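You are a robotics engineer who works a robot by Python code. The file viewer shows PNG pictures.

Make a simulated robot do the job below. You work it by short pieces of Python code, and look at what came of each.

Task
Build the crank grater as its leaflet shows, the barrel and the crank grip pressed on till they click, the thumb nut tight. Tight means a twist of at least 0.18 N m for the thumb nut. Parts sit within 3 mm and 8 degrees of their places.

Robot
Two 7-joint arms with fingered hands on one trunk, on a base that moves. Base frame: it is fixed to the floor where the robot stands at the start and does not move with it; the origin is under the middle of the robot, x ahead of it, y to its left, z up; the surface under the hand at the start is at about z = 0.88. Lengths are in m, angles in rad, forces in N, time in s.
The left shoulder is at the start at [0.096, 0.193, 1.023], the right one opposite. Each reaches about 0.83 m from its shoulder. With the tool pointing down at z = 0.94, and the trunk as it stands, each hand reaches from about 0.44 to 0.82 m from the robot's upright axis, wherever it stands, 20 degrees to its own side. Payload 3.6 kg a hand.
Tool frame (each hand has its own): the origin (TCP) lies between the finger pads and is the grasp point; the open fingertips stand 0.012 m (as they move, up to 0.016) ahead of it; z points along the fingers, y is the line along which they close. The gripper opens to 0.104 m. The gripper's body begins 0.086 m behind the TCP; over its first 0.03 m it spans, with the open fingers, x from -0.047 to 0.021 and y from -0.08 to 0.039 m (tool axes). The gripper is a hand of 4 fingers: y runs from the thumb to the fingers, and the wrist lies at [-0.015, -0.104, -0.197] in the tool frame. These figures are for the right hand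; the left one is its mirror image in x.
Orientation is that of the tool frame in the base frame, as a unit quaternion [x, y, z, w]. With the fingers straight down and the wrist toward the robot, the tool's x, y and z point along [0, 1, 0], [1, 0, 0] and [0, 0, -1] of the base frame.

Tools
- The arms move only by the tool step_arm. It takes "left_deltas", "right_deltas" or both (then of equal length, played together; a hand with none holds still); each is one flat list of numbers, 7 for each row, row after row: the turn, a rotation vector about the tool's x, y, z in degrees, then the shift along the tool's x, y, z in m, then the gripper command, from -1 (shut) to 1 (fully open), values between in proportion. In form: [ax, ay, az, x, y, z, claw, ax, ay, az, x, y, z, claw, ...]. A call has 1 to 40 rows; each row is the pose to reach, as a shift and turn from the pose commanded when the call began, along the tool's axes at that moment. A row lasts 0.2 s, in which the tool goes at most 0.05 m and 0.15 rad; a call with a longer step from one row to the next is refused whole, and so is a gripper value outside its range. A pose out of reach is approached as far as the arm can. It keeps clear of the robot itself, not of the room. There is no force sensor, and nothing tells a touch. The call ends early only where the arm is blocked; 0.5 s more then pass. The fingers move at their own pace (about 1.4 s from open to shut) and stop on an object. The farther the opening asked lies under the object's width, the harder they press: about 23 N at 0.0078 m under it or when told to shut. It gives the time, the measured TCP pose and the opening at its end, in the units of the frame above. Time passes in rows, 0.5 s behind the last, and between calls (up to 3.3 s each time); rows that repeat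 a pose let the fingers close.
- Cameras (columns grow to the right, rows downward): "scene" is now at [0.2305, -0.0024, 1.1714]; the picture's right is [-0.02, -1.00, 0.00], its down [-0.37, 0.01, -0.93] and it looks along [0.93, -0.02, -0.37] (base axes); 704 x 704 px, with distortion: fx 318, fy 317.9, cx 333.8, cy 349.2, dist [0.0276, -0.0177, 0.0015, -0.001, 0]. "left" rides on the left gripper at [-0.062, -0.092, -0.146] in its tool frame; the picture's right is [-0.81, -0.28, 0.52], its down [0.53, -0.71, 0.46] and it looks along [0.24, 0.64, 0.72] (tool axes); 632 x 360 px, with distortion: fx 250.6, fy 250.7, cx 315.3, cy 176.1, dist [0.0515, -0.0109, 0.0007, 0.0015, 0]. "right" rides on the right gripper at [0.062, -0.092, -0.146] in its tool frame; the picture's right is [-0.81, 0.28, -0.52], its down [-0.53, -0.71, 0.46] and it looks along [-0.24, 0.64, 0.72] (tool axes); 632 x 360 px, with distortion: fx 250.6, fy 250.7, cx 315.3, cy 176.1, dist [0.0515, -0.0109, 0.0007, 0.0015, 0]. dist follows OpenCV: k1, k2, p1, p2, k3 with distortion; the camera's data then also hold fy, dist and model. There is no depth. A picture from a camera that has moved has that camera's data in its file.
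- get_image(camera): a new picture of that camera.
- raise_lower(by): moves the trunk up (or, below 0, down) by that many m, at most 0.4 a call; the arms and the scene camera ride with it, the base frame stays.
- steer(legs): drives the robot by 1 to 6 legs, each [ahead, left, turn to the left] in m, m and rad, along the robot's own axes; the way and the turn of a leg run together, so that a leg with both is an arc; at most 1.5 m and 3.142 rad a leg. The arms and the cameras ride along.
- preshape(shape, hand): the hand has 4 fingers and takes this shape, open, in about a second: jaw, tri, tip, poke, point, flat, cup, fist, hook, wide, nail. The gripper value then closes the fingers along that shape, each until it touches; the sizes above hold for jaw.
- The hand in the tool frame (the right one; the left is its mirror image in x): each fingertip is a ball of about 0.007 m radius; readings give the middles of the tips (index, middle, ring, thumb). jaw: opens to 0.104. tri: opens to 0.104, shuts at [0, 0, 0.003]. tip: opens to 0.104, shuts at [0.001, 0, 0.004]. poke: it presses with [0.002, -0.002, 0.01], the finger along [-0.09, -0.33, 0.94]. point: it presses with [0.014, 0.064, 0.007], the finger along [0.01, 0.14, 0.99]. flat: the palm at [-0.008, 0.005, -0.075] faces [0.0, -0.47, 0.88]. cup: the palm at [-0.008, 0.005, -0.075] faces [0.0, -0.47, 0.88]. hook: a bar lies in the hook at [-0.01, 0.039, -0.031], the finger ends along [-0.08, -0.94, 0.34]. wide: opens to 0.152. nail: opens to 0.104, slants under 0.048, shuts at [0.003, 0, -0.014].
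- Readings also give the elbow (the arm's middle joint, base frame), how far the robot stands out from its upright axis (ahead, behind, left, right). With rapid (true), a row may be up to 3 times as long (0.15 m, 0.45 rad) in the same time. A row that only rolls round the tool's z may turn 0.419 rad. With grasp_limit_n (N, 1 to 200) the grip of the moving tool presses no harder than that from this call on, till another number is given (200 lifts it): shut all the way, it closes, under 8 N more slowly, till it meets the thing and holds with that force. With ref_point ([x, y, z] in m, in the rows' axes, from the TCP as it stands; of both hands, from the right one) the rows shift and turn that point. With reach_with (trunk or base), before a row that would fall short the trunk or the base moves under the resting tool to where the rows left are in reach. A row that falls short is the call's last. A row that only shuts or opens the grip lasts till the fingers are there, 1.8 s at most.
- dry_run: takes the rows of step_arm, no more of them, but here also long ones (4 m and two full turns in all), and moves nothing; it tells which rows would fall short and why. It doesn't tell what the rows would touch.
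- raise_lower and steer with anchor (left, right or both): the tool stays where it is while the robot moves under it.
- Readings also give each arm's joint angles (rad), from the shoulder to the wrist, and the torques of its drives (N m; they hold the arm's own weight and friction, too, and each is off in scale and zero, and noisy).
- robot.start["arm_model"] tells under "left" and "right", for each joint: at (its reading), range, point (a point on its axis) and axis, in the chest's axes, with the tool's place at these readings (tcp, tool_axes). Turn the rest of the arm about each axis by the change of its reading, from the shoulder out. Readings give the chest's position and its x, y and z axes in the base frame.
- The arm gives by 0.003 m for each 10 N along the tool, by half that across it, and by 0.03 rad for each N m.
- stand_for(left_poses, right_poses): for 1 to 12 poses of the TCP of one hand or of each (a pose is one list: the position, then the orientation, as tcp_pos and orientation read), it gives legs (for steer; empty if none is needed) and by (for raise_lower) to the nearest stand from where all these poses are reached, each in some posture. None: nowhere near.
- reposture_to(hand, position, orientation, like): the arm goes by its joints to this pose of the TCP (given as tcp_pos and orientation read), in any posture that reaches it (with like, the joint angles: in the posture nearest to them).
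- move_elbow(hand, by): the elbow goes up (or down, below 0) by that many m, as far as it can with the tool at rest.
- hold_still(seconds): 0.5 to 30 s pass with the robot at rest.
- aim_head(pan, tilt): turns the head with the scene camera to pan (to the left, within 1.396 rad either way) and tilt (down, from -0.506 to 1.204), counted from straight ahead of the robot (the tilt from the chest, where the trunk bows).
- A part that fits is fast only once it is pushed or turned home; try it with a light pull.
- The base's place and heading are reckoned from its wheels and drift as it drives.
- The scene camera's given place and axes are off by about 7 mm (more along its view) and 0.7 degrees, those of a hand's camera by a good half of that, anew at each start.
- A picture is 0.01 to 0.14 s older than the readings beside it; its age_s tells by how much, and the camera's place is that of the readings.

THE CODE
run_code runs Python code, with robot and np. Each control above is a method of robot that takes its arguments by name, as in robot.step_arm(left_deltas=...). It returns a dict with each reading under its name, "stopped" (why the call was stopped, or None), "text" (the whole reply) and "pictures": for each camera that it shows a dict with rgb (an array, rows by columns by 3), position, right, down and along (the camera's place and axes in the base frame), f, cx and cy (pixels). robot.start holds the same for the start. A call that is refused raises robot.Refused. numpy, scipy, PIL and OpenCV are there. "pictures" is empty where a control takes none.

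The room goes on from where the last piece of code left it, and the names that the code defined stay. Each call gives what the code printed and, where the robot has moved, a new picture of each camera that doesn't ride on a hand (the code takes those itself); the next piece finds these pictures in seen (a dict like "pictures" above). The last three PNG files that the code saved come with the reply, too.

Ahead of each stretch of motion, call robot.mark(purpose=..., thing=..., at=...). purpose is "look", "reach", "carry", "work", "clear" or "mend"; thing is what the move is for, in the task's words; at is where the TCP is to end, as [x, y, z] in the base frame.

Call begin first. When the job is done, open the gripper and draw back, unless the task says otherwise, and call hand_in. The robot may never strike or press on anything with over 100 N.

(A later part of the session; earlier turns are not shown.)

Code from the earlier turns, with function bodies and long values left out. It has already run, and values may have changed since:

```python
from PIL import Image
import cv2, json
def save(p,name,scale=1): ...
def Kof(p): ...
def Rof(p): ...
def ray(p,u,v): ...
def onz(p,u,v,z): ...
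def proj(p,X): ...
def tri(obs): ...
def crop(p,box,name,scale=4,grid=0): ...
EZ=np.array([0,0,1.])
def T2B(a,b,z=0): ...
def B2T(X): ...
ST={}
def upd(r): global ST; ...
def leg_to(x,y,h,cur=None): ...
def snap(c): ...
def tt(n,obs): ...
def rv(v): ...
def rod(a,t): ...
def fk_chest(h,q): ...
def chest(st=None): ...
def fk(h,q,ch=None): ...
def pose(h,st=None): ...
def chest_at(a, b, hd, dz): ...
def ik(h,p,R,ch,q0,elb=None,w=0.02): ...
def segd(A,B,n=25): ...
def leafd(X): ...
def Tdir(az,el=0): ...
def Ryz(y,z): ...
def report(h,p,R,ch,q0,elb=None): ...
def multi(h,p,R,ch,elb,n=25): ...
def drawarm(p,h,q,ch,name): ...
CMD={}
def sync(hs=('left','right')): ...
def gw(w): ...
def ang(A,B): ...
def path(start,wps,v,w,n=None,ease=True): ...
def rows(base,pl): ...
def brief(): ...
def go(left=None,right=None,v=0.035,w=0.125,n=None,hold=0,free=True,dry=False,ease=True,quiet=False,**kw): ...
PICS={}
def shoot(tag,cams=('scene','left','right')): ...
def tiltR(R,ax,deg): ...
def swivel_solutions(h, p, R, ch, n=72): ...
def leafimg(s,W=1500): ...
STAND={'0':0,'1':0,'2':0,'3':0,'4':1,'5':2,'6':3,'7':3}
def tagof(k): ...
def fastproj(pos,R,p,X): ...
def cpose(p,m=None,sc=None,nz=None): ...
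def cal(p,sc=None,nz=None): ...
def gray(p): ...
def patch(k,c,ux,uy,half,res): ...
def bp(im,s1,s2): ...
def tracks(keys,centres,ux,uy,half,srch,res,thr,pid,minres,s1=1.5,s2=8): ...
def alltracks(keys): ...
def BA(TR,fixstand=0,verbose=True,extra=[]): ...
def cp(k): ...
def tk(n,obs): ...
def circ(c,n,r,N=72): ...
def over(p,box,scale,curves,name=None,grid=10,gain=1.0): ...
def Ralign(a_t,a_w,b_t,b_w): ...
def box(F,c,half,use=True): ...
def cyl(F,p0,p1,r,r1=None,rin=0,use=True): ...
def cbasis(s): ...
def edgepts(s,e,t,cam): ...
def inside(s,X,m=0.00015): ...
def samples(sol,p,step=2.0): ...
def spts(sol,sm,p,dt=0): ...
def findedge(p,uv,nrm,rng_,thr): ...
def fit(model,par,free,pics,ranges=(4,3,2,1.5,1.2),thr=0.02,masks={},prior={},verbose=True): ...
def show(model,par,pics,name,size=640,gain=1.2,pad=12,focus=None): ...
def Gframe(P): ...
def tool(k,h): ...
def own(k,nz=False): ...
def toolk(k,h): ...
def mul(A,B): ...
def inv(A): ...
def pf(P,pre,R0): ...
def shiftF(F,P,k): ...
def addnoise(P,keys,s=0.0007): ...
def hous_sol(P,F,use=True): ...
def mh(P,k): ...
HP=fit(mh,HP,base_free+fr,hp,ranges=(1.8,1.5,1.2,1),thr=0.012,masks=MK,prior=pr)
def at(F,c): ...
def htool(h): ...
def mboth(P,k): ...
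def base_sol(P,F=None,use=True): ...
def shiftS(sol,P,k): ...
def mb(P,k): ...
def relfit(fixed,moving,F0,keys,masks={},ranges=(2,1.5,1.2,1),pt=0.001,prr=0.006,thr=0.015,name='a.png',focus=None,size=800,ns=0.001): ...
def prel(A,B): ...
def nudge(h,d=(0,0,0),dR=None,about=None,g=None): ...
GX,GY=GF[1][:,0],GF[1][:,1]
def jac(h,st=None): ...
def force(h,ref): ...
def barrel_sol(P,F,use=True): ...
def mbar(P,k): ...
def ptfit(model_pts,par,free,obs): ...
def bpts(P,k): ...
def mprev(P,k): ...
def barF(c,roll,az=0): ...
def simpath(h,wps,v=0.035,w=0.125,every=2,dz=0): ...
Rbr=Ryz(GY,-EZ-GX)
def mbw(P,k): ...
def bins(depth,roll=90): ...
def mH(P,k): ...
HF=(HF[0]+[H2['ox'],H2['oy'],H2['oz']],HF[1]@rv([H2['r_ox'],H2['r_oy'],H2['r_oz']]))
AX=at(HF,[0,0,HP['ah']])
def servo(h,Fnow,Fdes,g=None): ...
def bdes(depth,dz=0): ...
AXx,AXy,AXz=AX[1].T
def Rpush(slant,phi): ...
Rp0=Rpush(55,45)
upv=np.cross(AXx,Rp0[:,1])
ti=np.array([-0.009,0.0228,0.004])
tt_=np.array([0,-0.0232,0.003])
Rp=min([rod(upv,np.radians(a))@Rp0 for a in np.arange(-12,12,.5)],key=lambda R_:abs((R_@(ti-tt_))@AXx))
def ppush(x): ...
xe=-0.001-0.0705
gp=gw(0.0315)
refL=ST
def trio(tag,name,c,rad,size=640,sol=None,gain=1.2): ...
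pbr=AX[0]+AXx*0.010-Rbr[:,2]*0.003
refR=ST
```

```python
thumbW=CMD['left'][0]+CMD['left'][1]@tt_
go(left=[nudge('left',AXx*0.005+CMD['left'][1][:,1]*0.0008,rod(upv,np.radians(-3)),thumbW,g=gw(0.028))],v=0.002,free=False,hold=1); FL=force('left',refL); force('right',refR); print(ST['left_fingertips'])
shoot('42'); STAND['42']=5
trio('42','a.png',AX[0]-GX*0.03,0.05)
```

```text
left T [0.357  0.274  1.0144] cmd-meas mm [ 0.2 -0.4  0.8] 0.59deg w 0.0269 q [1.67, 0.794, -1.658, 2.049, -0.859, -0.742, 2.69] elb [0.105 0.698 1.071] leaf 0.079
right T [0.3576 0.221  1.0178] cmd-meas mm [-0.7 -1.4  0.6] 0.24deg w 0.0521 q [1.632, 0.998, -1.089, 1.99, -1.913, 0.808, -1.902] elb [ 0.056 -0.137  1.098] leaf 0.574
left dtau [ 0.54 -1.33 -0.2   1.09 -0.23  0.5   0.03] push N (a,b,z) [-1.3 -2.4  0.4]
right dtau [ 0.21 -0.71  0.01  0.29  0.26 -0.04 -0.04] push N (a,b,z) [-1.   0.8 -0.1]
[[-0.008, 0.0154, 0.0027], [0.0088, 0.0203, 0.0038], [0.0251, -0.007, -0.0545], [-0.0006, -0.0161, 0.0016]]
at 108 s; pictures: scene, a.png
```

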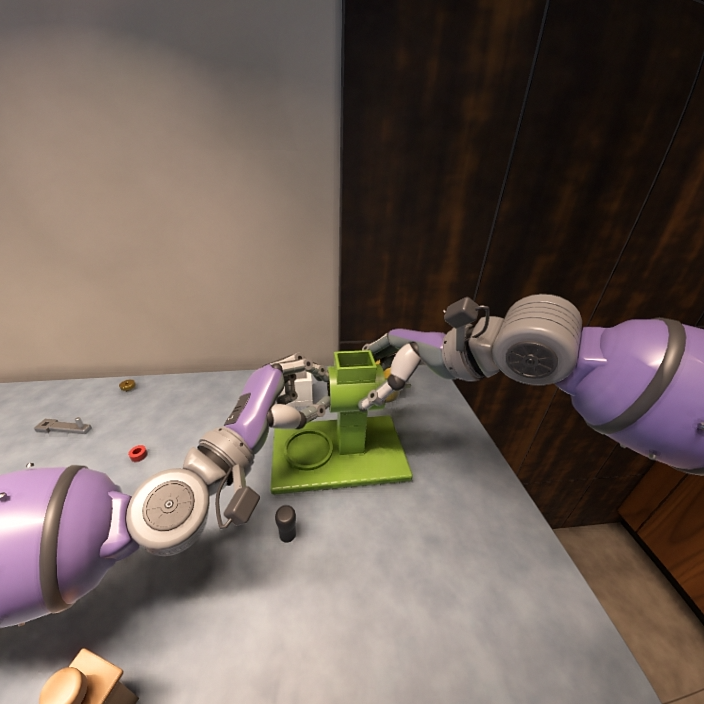

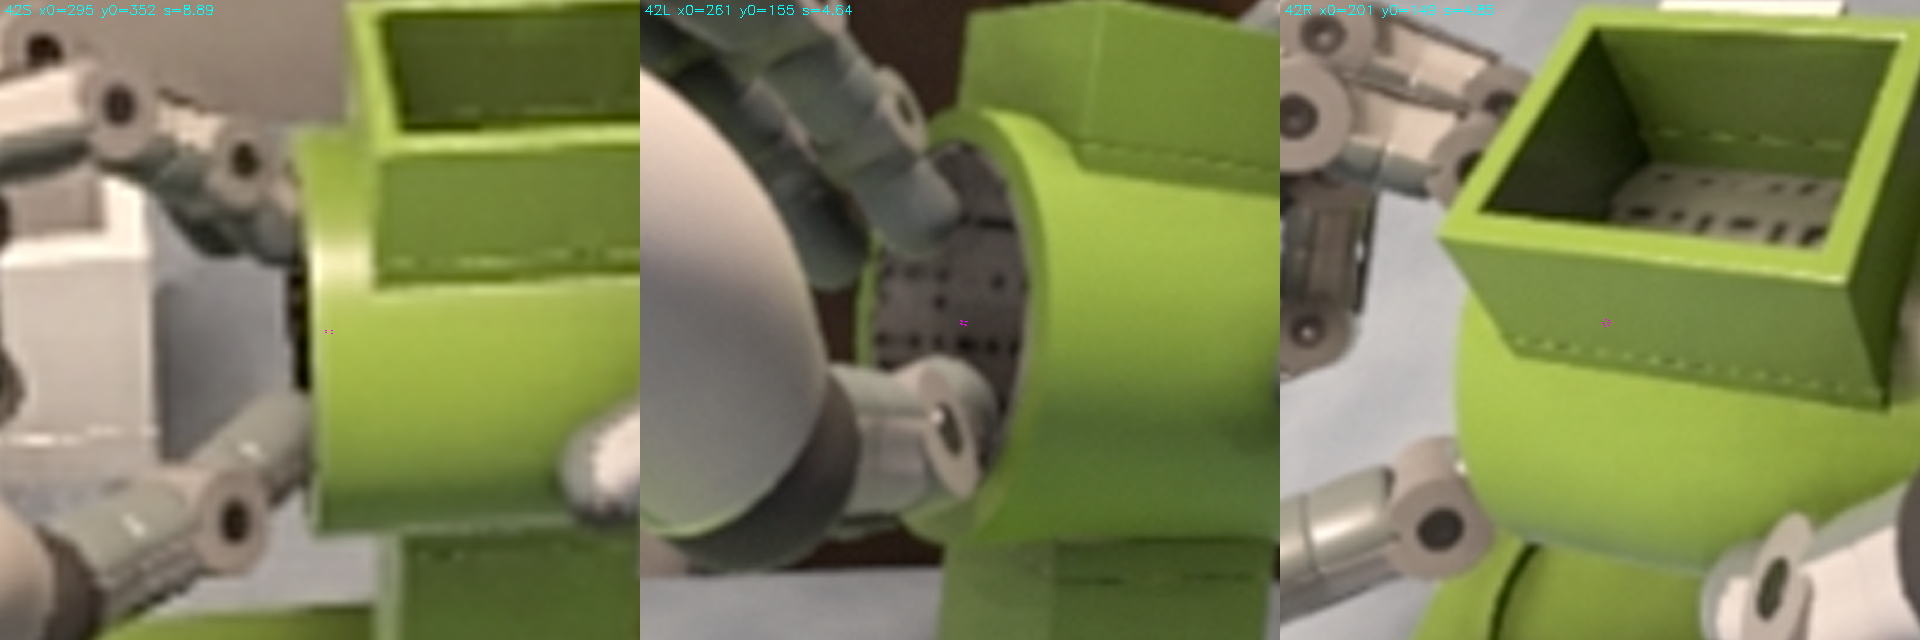

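```python
crop(PICS['42S'],(350,355,420,420),'a.png',14,grid=10)
def ring_sol(F,ro,ri,h,use=True): return [cyl(F,[0,0,0],[0,0,h],ro,rin=ri,use=use)]
def msp(P,k): return shiftS(ring_sol((T2B(P['a'],P['b'],P['z']),np.eye(3)),P['ro'],P['ri'],P['h']),P,k)
X=tk('red',[('17S',137.5,451),('17L',563,313),('25R',129.5,246.5),('0S',230,369)])
SP=dict(a=B2T(X)[0],b=B2T(X)[1],z=0.8804,ro=0.012,ri=0.0068,h=0.011); ks=['17S','17L','25R','0S','1S','0L','4L','5R','0R']
SP,fr,pr=addnoise(SP,ks,0.001); pr['z']=0.0003
SP=fit(msp,SP,list(SP),ks,ranges=(2,1.5,1,1),prior=pr,thr=0.02)
show(msp,SP,ks[:6],'b.png',size=400,pad=5)
```

```text
red T [0.3883 0.5727 0.8893] [[-0.1, 0.1], [-0.7, -1.0], [-0.7, 0.0], [0.3, 0.5]]
a=387.71(0.48)  b=573.18(0.39)  z=880.45(0.27)  ro=11.77(0.09)  ri=5.74(0.14)  h=10.75(0.29)  n_17Sx=-0.15(0.62)  n_17Sy=0.20(0.65)  n_17Sz=0.16(0.72)  n_17Lx=-0.39(0.49)  n_17Ly=0.00(0.53)  n_17Lz=0.10(0.89)  n_25Rx=0.83(0.54)  n_25Ry=-0.14(0.85)  n_25Rz=-0.27(0.68)  n_0Sx=0.05(0.90)  n_0Sy=0.21(0.59)  n_0Sz=0.26(0.59)  n_1Sx=0.08(0.92)  n_1Sy=0.00(0.50)  n_1Sz=0.08(0.54)  n_0Lx=0.13(0.84)  n_0Ly=-0.01(0.64)  n_0Lz=0.08(0.83)  n_4Lx=-0.23(0.55)  n_4Ly=-0.49(0.55)  n_4Lz=0.05(0.92)  n_5Rx=-0.30(0.60)  n_5Ry=-0.07(0.58)  n_5Rz=-0.10(0.96)  n_0Rx=-0.02(0.74)  n_0Ry=0.29(0.62)  n_0Rz=0.17(0.67)
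    17S 47 / 47 med 0.15    17L 79 / 79 med 0.13    25R 34 / 37 med 0.25    0S 28 / 28 med 0.21    1S 37 / 37 med 0.15    0L 25 / 29 med 0.37    4L 45 / 45 med 0.11    5R 31 / 31 med 0.16    0R 31 / 31 med 0.18
at 108 s; pictures: a.png, b.png
```

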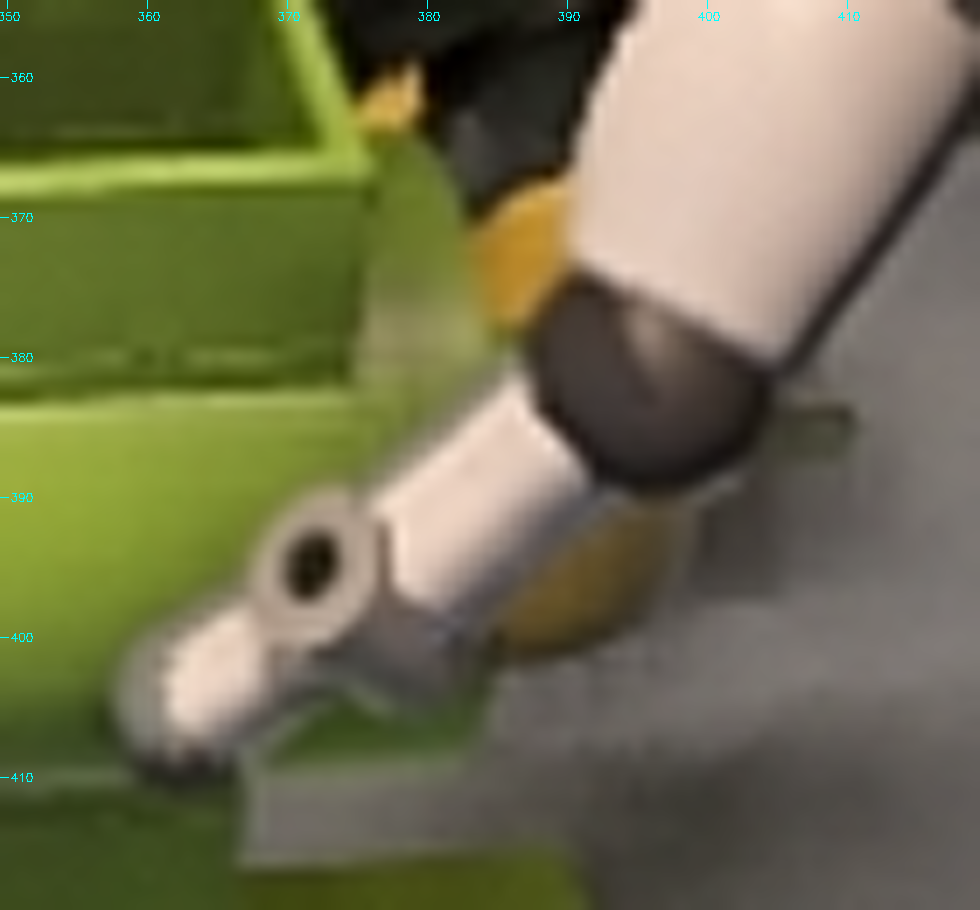

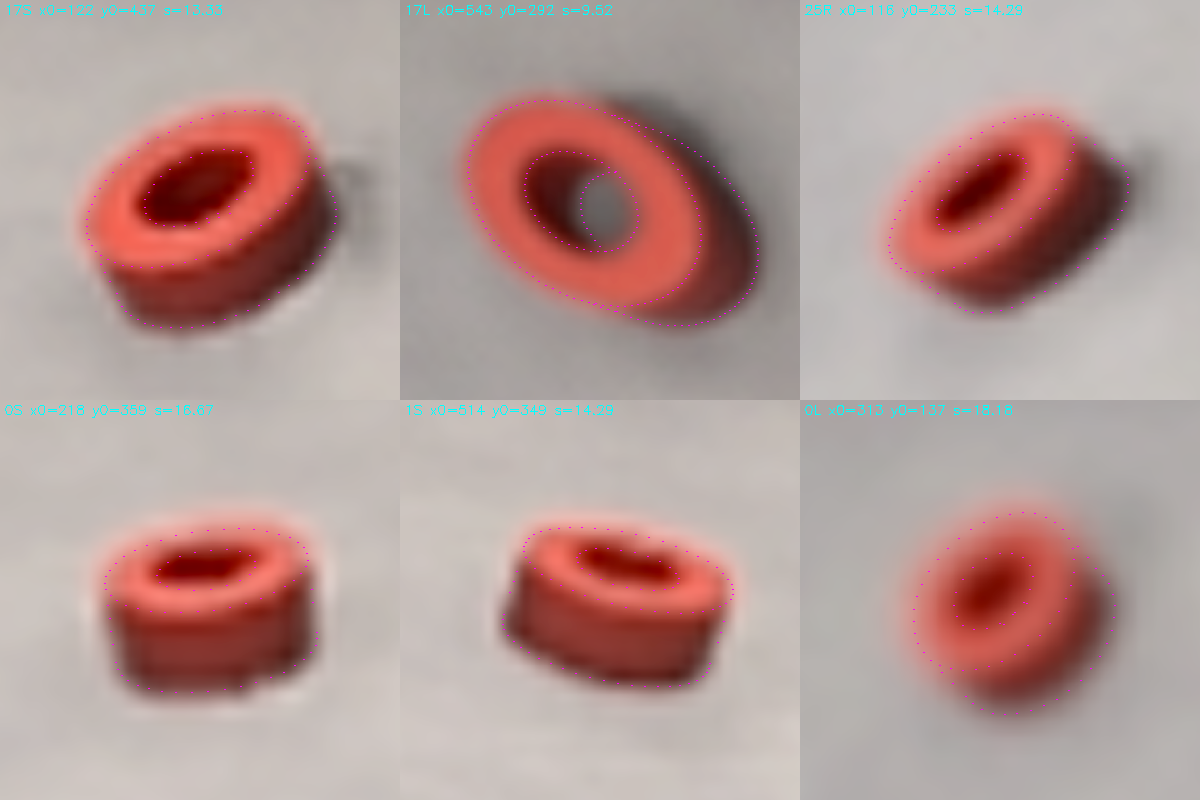

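```python
def prof(p,P0,d,xs,ch=None):
    uv=proj(p,P0+xs[:,None]*d).astype(np.float32); return cv2.remap(p['rgb'].astype(np.float32),uv[None,:,0],uv[None,:,1],cv2.INTER_CUBIC)[0]
def hfit(keys,F0,masks,name=None,**kw):
    P=dict(ox=0,oy=0,oz=0,r_ox=0,r_oy=0,r_oz=0); FF=lambda P:(F0[0]+[P['ox'],P['oy'],P['oz']],F0[1]@rv([P['r_ox'],P['r_oy'],P['r_oz']]))
    m=lambda P,k:hous_sol(HP,FF(P)); ps={k:own(k) for k in keys}
    P=fit(m,P,list(P),ps,ranges=(2,1.5,1),masks=masks,prior=dict(ox=.001,oy=.001,oz=.0005,r_ox=.005,r_oy=.005,r_oz=.01),**kw)
    if name: show(m,P,ps,name)
    return FF(P)
for t in('40','41','42'):
    Fh=hfit([t+'S'],HF,{t+'S':[[(357,410),(357,400),(390,365),(420,365),(420,400),(370,412)]]},verbose=False); A_=at(Fh,[0,0,HP['ah']])
    xs=np.arange(0.074,0.092,0.0005); pr_=prof(own(t+'S'),A_[0],A_[1][:,0],xs)[:,2]; g_=np.gradient(pr_); i=g_.argmax(); print(t,'tip x',xs[i],np.round(pr_[::2]).astype(int))
Image.fromarray(np.hstack([crop(PICS[t+'S'],(385,370,420,400),'/tmp/_x.png',16,grid=5) for t in('40','41','42')])).save('a.png')
```

```text
40 tip x 0.075 [ 21  41  64  75  74  67  60  56  62  77  92  97  97  98 102 106 108 109]
41 tip x 0.08600000000000001 [ 23  30  47  66  75  69  58  56  56  53  48  57  81 101 109 107 109 109]
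42 tip x 0.0855 [ 17  25  37  45  46  47  50  54  57  54  47  63  90  99 103 105 107 109]
at 108 s; pictures: _x.png, a.png
```

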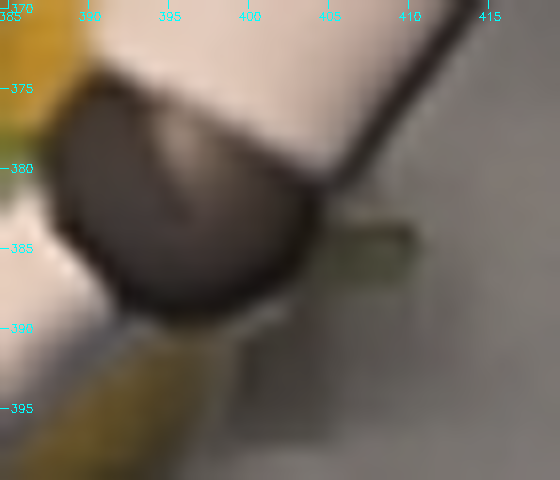

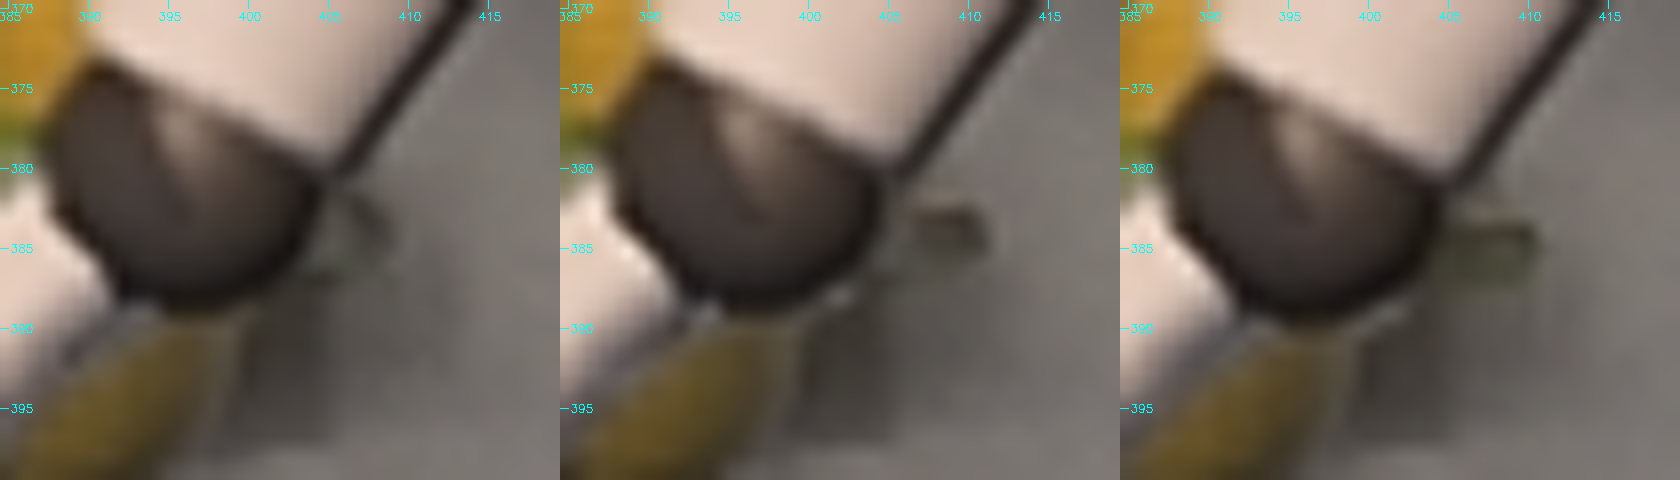

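```python
Fh=hfit(['42S','42L','42R'],HF,{'42S':[[(357,410),(357,400),(390,365),(420,365),(420,400),(370,412)]],'42L':[[(0,100),(300,150),(340,195),(340,260),(0,360)],[(385,200),(450,150),(450,260),(385,260)]],'42R':[[(300,290),(290,250),(345,230),(345,190),(330,140),(632,100),(632,360),(330,360)]]},verbose=False); prel(HF,Fh)
A2=at(Fh,[0,0,HP['ah']]); mouth=A2[0]+A2[1][:,0]*HP['x0']
Rq=Rp0; yv=np.cross(upv,AXx); tI=np.array([-0.008,0.007,0.003])
print(upv@AXz,upv@AXy,yv@Rp0[:,1])
def pq(x,r=0.0208): return mouth+AXx*(x-0.0075)+upv*r+yv*0.002-Rq@tI
go(left=[nudge('left',-AXx*0.011,g=gw(0.02)),(pq(-0.008),Rq,-1)],v=0.006,hold=3); print(ST['left_fingertips']); refL=ST; refR=ST
shoot('43'); STAND['43']=5
trio('43','a.png',AX[0]-GX*0.03,0.05)
```

```text
rel mm [0.51 0.57 0.13] deg [ 0.66  0.3  -0.66]
0.7071067811865477 -0.7071067811865477 1.0000000000000002
left T [0.342  0.2854 1.0262] cmd-meas mm [ 0.   2.9 -1.3] 0.50deg w 0.0002 q [1.733, 0.883, -1.669, 2.121, -0.796, -0.637, 2.632] elb [0.092 0.719 1.091] leaf 0.088
right T [0.3576 0.2211 1.0179] cmd-meas mm [-0.8 -1.5  0.5] 0.26deg w 0.0521 q [1.632, 0.997, -1.089, 1.99, -1.913, 0.808, -1.904] elb [ 0.056 -0.137  1.098] leaf 0.574
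[[-0.0076, 0.0047, 0.0039], [0.0111, 0.0026, 0.0028], [0.0254, -0.0058, -0.0616], [0.0007, 0.001, 0.0008]]
at 110 s; pictures: scene, a.png
```

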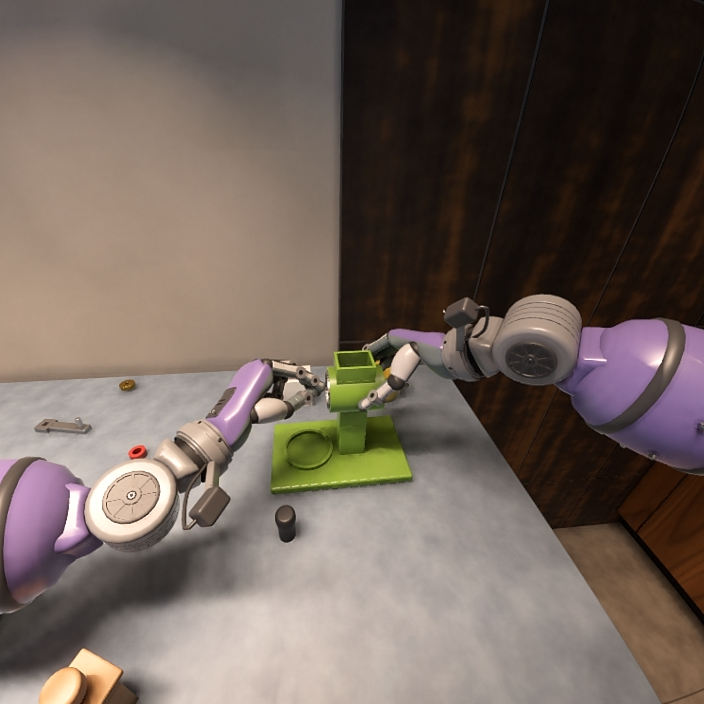

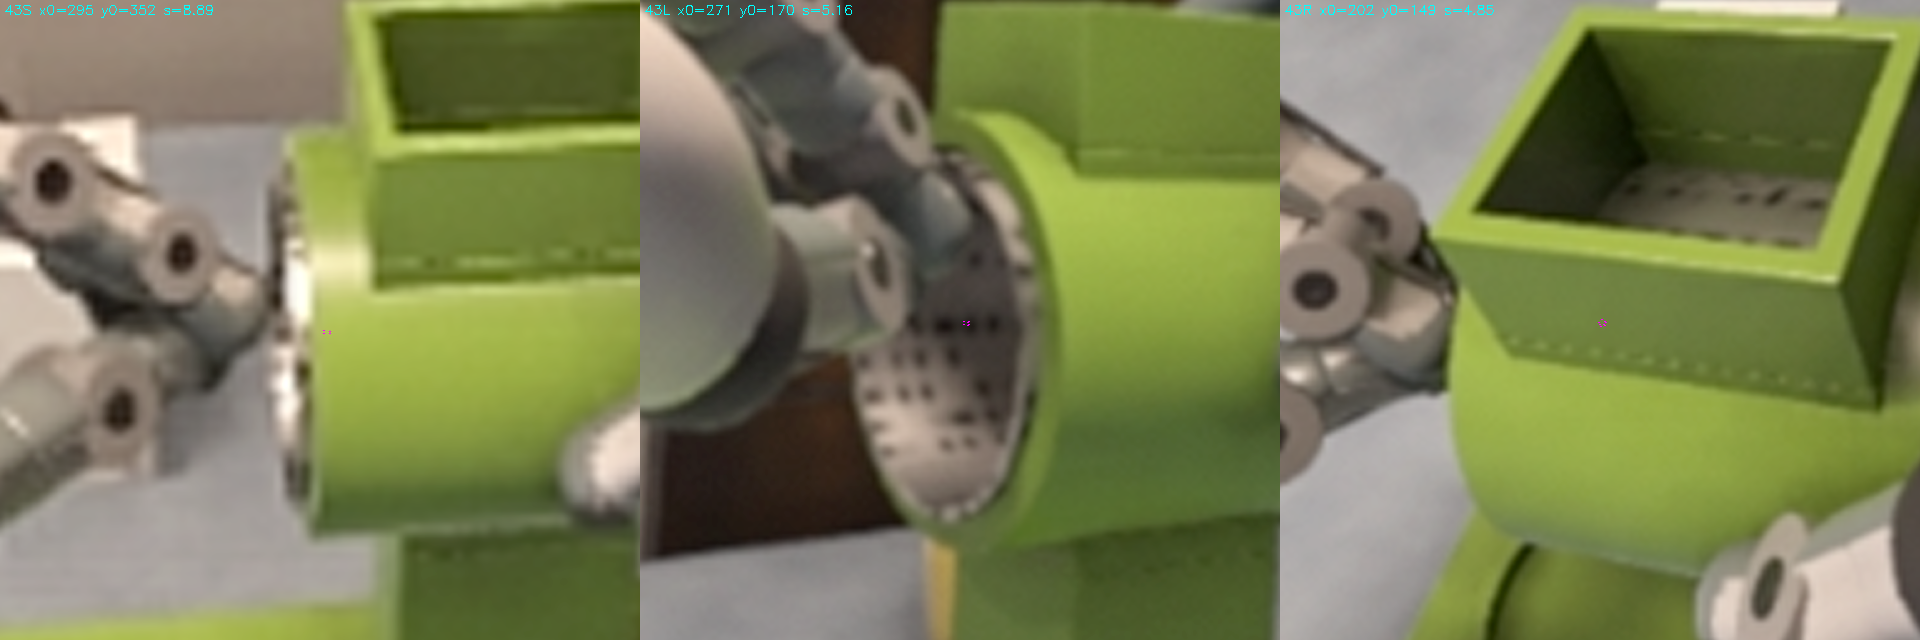

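```python
def tipinfo(t):
    F_=toolk(t+'S','left'); c=F_[0]+F_[1]@np.array(PICS[t+'S']['st']['left_fingertips'][0])-mouth
    Fh=hfit([t+'S'],HF,{t+'S':[[(357,410),(357,400),(390,365),(420,365),(420,400),(370,412)],[(300,365),(330,365),(330,400),(300,400)]]},verbose=False); A_=at(Fh,[0,0,HP['ah']])
    xs=np.arange(0.0785,0.092,0.00025); pr_=prof(own(t+'S'),A_[0],A_[1][:,0],xs)[:,2]; i=np.gradient(pr_).argmax()
    print(t,'index axial %.1f up %.1f y %.1f'%(c@AXx*1e3,c@upv*1e3,c@yv*1e3),'shaft tip %.1f'%(xs[i]*1e3),'housing shift',np.round((A_[0]-AX[0])@AX[1]*1e3,1))
tipinfo('43')
for tag,d in(('44',0.007),('45',0.005)):
    go(left=[nudge('left',AXx*d+(upv*0.0005 if tag=='44' else 0))],v=0.003,free=False,quiet=True); FL=force('left',refL); force('right',refR); print(ST['left_fingertips'])
    shoot(tag); STAND[tag]=5; tipinfo(tag)
    if np.linalg.norm(FL)>20: break
trio('44','a.png',AX[0]-GX*0.03,0.05); trio('45','b.png',AX[0]-GX*0.03,0.05)
```

```text
43 index axial -12.8 up 21.7 y 0.9 shaft tip 82.8 housing shift [ 0.4 -0.4  0. ]
left dtau [ 0.59 -0.11  0.47  0.75  0.01  0.11 -0.02] push N (a,b,z) [-1.3  0.4  0.3]
right dtau [-0.01  0.32 -0.06  0.02  0.   -0.04  0.  ] push N (a,b,z) [-0.3 -0.4  0.4]
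[[-0.0076, 0.0047, 0.0039], [0.0111, 0.0026, 0.0028], [0.0248, -0.0037, -0.066], [0.0007, 0.001, 0.0008]]
44 index axial -7.0 up 21.4 y 1.0 shaft tip 85.5 housing shift [ 0.4 -0.3  0.1]
left dtau [ 0.8  -2.82  0.23  1.98 -0.18  0.74  0.  ] push N (a,b,z) [-0.6 -5.3  0.3]
right dtau [ 0.36 -0.2   0.06  0.18  0.12 -0.23 -0.01] push N (a,b,z) [-0.3  0.5  0.8]
[[-0.007, 0.0035, 0.0027], [0.0111, 0.0026, 0.0028], [0.0248, -0.0037, -0.066], [0.0007, 0.001, 0.0008]]
45 index axial -6.0 up 21.8 y -0.7 shaft tip 85.2 housing shift [ 0.6 -0.4  0.1]
at 112 s; pictures: scene, a.png, b.png
```

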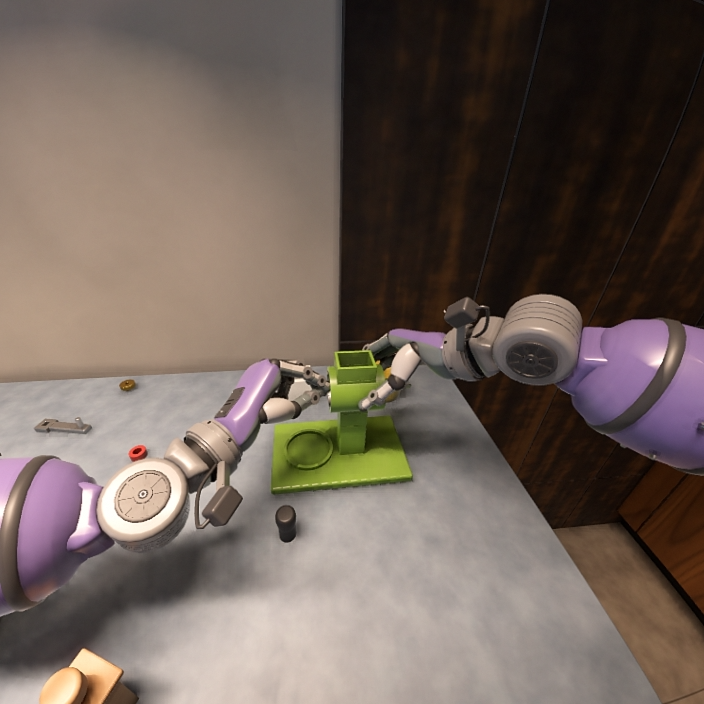

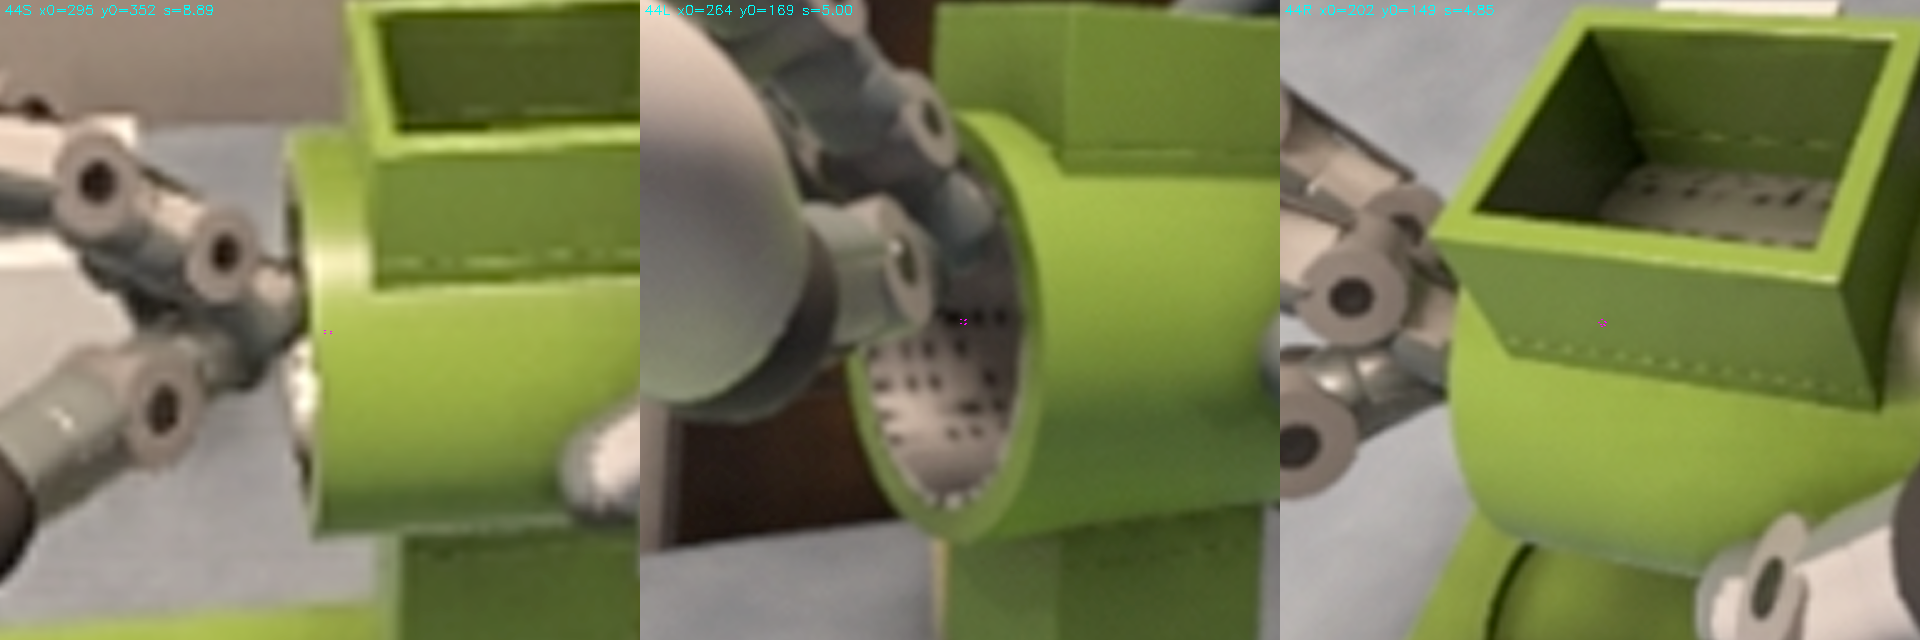

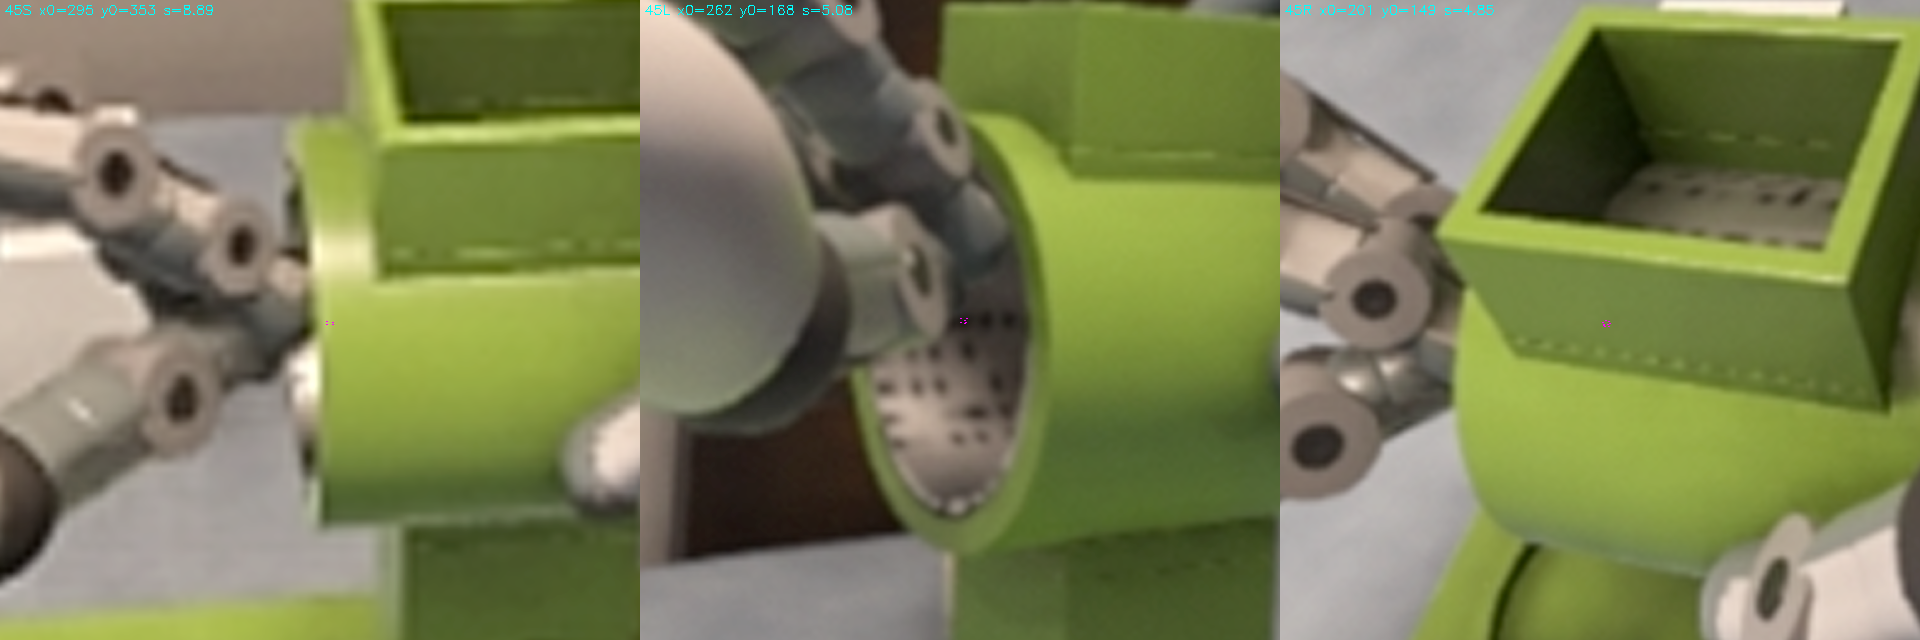

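```python
for tag,d in(('46',0.006),('47',0.006)):
    go(left=[nudge('left',AXx*d)],v=0.003,free=False,quiet=True); FL=force('left',refL); force('right',refR); print(ST['left_fingertips'])
    shoot(tag); STAND[tag]=5; tipinfo(tag)
    if np.linalg.norm(FL)>22: break
brief()
trio('46','a.png',AX[0]-GX*0.03,0.05); trio(tag,'b.png',AX[0]-GX*0.03,0.05)
```

```text
left dtau [ 2.54 -4.33  1.08  3.07 -0.52  1.    0.16] push N (a,b,z) [-1.1 -8.2  2.8]
right dtau [ 0.54 -1.74 -0.02  0.56  0.19 -0.32  0.01] push N (a,b,z) [ 0.8  3.1 -0.5]
[[-0.0071, 0.0024, 0.0029], [0.0111, 0.0026, 0.0028], [0.0248, -0.0037, -0.066], [0.0007, 0.001, 0.0008]]
46 index axial -0.6 up 19.6 y -1.5 shaft tip 85.2 housing shift [ 1.9 -0.   0.3]
left dtau [ 2.43 -6.77  2.29  4.07 -1.1   1.43  0.25] push N (a,b,z) [ -0.4 -13.4   5. ]
right dtau [ 0.3  -2.12 -0.24  0.55  0.23 -0.7   0.02] push N (a,b,z) [ 2.1  4.8 -0.4]
[[-0.0071, 0.0024, 0.0029], [0.0111, 0.0026, 0.0028], [0.0248, -0.0037, -0.066], [0.0007, 0.001, 0.0008]]
47 index axial 2.8 up 18.4 y -2.3 shaft tip 84.5 housing shift [2.6 0.3 0.3]
left T [0.3433 0.27   1.0234] cmd-meas mm [-1.5 -5.7  1.7] 0.44deg w 0.0002 q [1.747, 0.822, -1.688, 2.107, -0.75, -0.684, 2.594] elb [0.107 0.706 1.087] leaf 0.084
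right T [0.3573 0.2197 1.0188] cmd-meas mm [-0.5 -0.1 -0.4] 0.37deg w 0.052 q [1.635, 1.002, -1.086, 1.988, -1.899, 0.81, -1.911] elb [ 0.057 -0.137  1.098] leaf 0.574
at 114 s; pictures: scene, a.png, b.png
```

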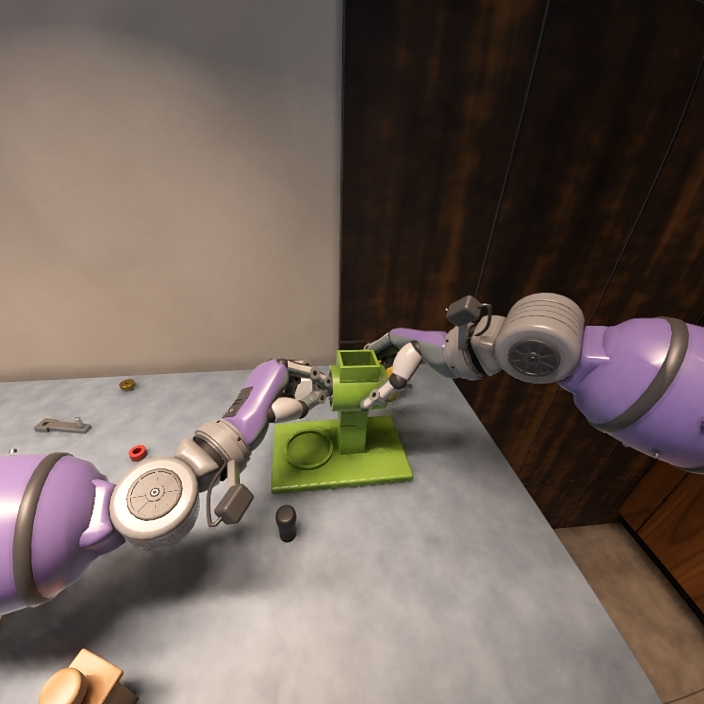

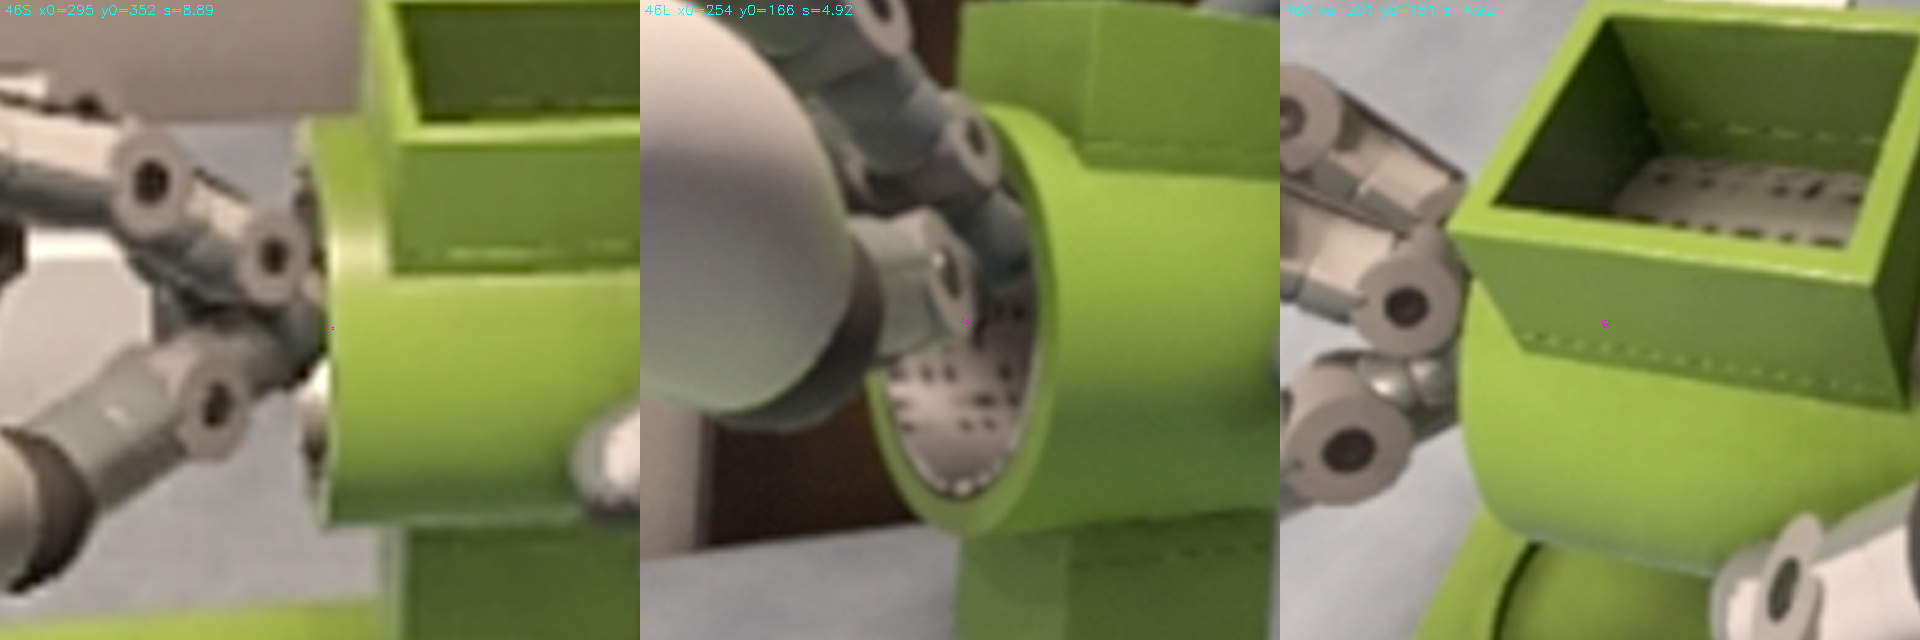

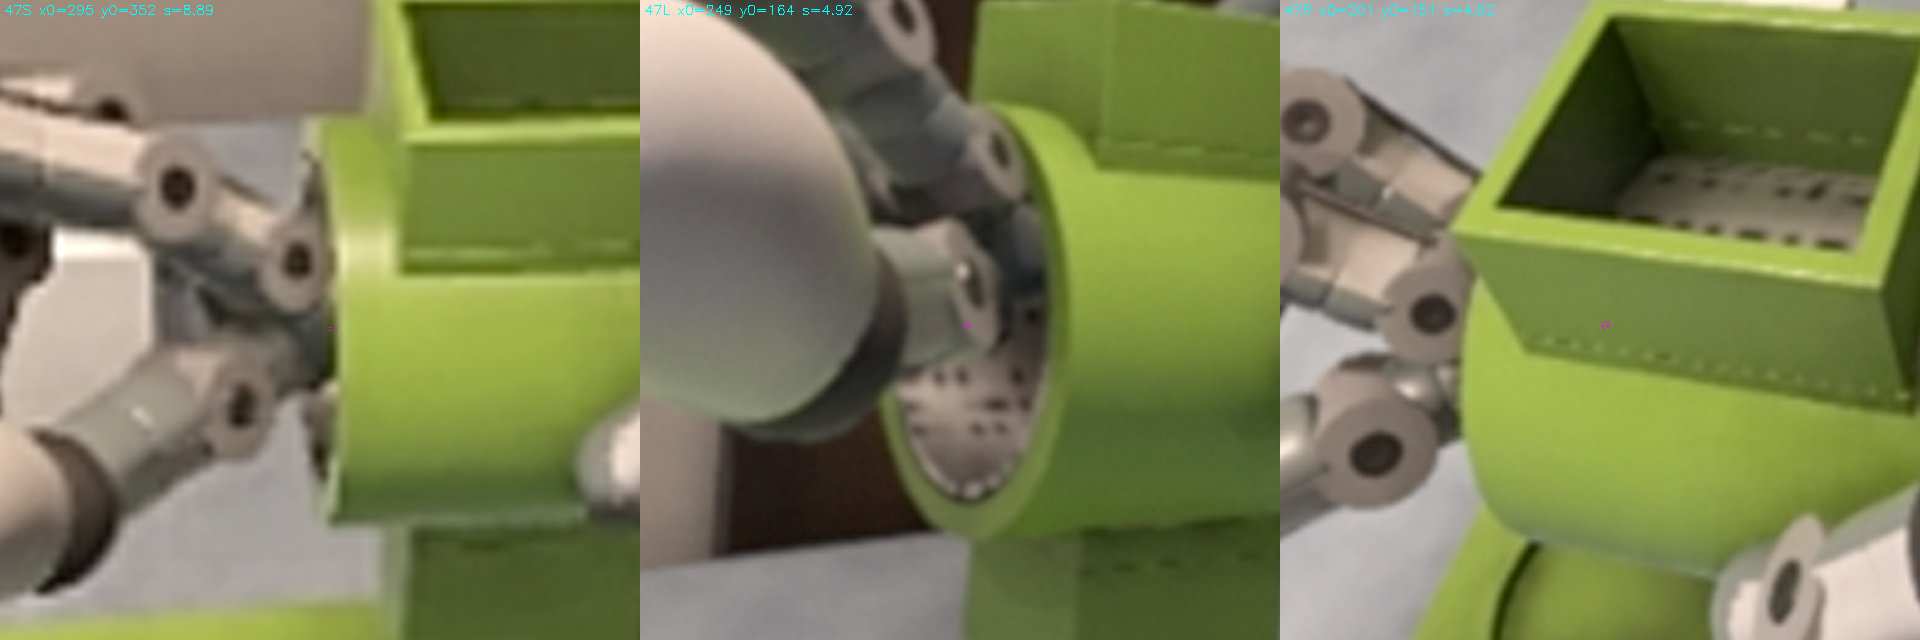

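```python
go(left=[nudge('left',AXx*0.006+upv*0.001)],right=[nudge('right',-AXx*0.007)],v=0.0025,free=False); FL=force('left',refL); force('right',refR); print(ST['left_fingertips'])
shoot('48'); STAND['48']=5; tipinfo('48')
trio('48','a.png',AX[0]-GX*0.0-EZ*0.03,0.09)
```

```text
left T [0.3451 0.2662 1.0229] cmd-meas mm [-4.  -8.   2.8] 0.71deg w 0.0002 q [1.742, 0.808, -1.684, 2.101, -0.742, -0.695, 2.587] elb [0.11  0.702 1.086] leaf 0.083
right T [0.358  0.2217 1.0195] cmd-meas mm [-1.2  4.9 -1. ] 0.58deg w 0.0523 q [1.639, 0.995, -1.086, 1.991, -1.92, 0.824, -1.89] elb [ 0.059 -0.136  1.098] leaf 0.572
left dtau [  4.63 -10.96   4.3    7.21  -1.76   2.47   0.34] push N (a,b,z) [ -1.7 -21.1   8.1]
right dtau [-0.3  -7.44 -1.24  2.11  0.83 -1.86  0.07] push N (a,b,z) [ 6.2 16.3 -3.4]
[[-0.0068, 0.0013, 0.0029], [0.0111, 0.0026, 0.0028], [0.0248, -0.0037, -0.066], [0.0023, 0.0014, 0.0012]]
48 index axial 6.6 up 15.8 y -2.8 shaft tip 84.2 housing shift [1.6 0.8 0.2]
at 115 s; pictures: scene, a.png
```

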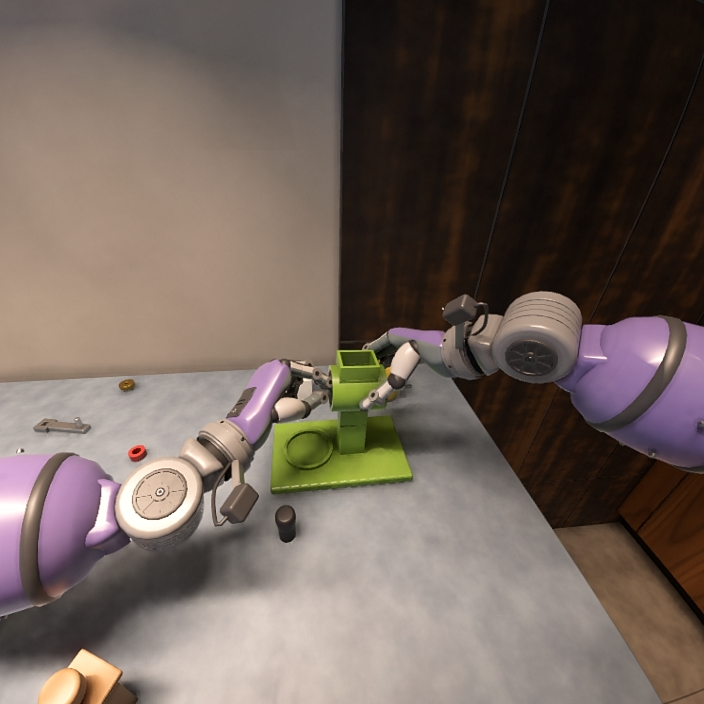

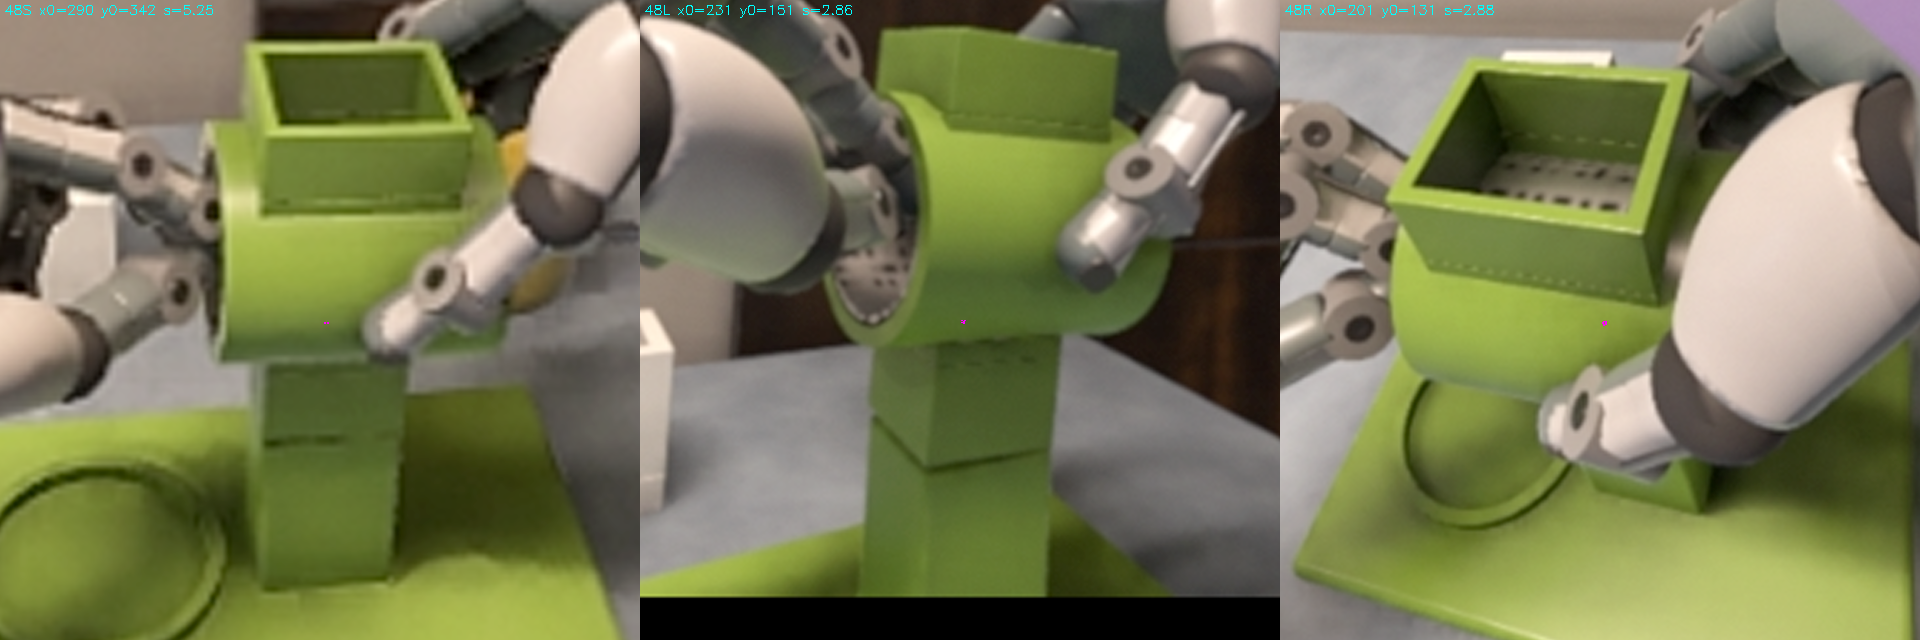

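```python
go(left=[nudge('left',-AXx*0.012),nudge('left',-AXx*0.024)],right=[nudge('right',AXx*0.0065),nudge('right',AXx*0.0065-EZ*0.002)],v=0.004,free=False,quiet=True); force('left',refL); force('right',refR)
shoot('49'); STAND['49']=5; tipinfo('49')
go(left=[nudge('left',-AXx*0.012-upv*0.003)],right=[nudge('right',-EZ*0.008)],v=0.004,free=False,hold=1); force('left',refL); force('right',refR)
shoot('50'); STAND['50']=5; tipinfo('50')
trio('49','a.png',AX[0]-GX*0.0-EZ*0.03,0.09); trio('50','b.png',AX[0]-GX*0.0-EZ*0.03,0.09)
```

```text
left dtau [ 0.1   0.71  0.19  0.48 -0.07  0.06  0.03] push N (a,b,z) [-2.6  2.4  0.6]
right dtau [-1.31 -0.55 -2.03 -0.26  0.26  0.69 -0.05] push N (a,b,z) [-0.6  1.1 -3.9]
49 index axial -8.5 up 23.7 y -1.3 shaft tip 86.0 housing shift [1.  0.7 0.5]
left T [0.3419 0.2936 1.0264] cmd-meas mm [ 1.2  0.7 -2.5] 0.48deg w 0.0002 q [1.726, 0.902, -1.662, 2.121, -0.815, -0.618, 2.655] elb [0.088 0.725 1.09 ] leaf 0.085
right T [0.3575 0.2201 1.0159] cmd-meas mm [-0.7  0.  -7.5] 0.65deg w 0.0512 q [1.616, 1.0, -1.084, 1.993, -1.93, 0.789, -1.902] elb [ 0.055 -0.135  1.094] leaf 0.572
left dtau [ 0.03  1.19  0.11  0.45  0.05 -0.02 -0.03] push N (a,b,z) [-3.   3.6  0.1]
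right dtau [-5.2   0.03 -7.41 -0.26  0.15  2.59 -0.22] push N (a,b,z) [ -1.4   1.1 -13.5]
50 index axial -21.2 up 21.1 y -2.4 shaft tip 86.0 housing shift [ 0.  -0.1  0.1]
at 118 s; pictures: scene, a.png, b.png
```

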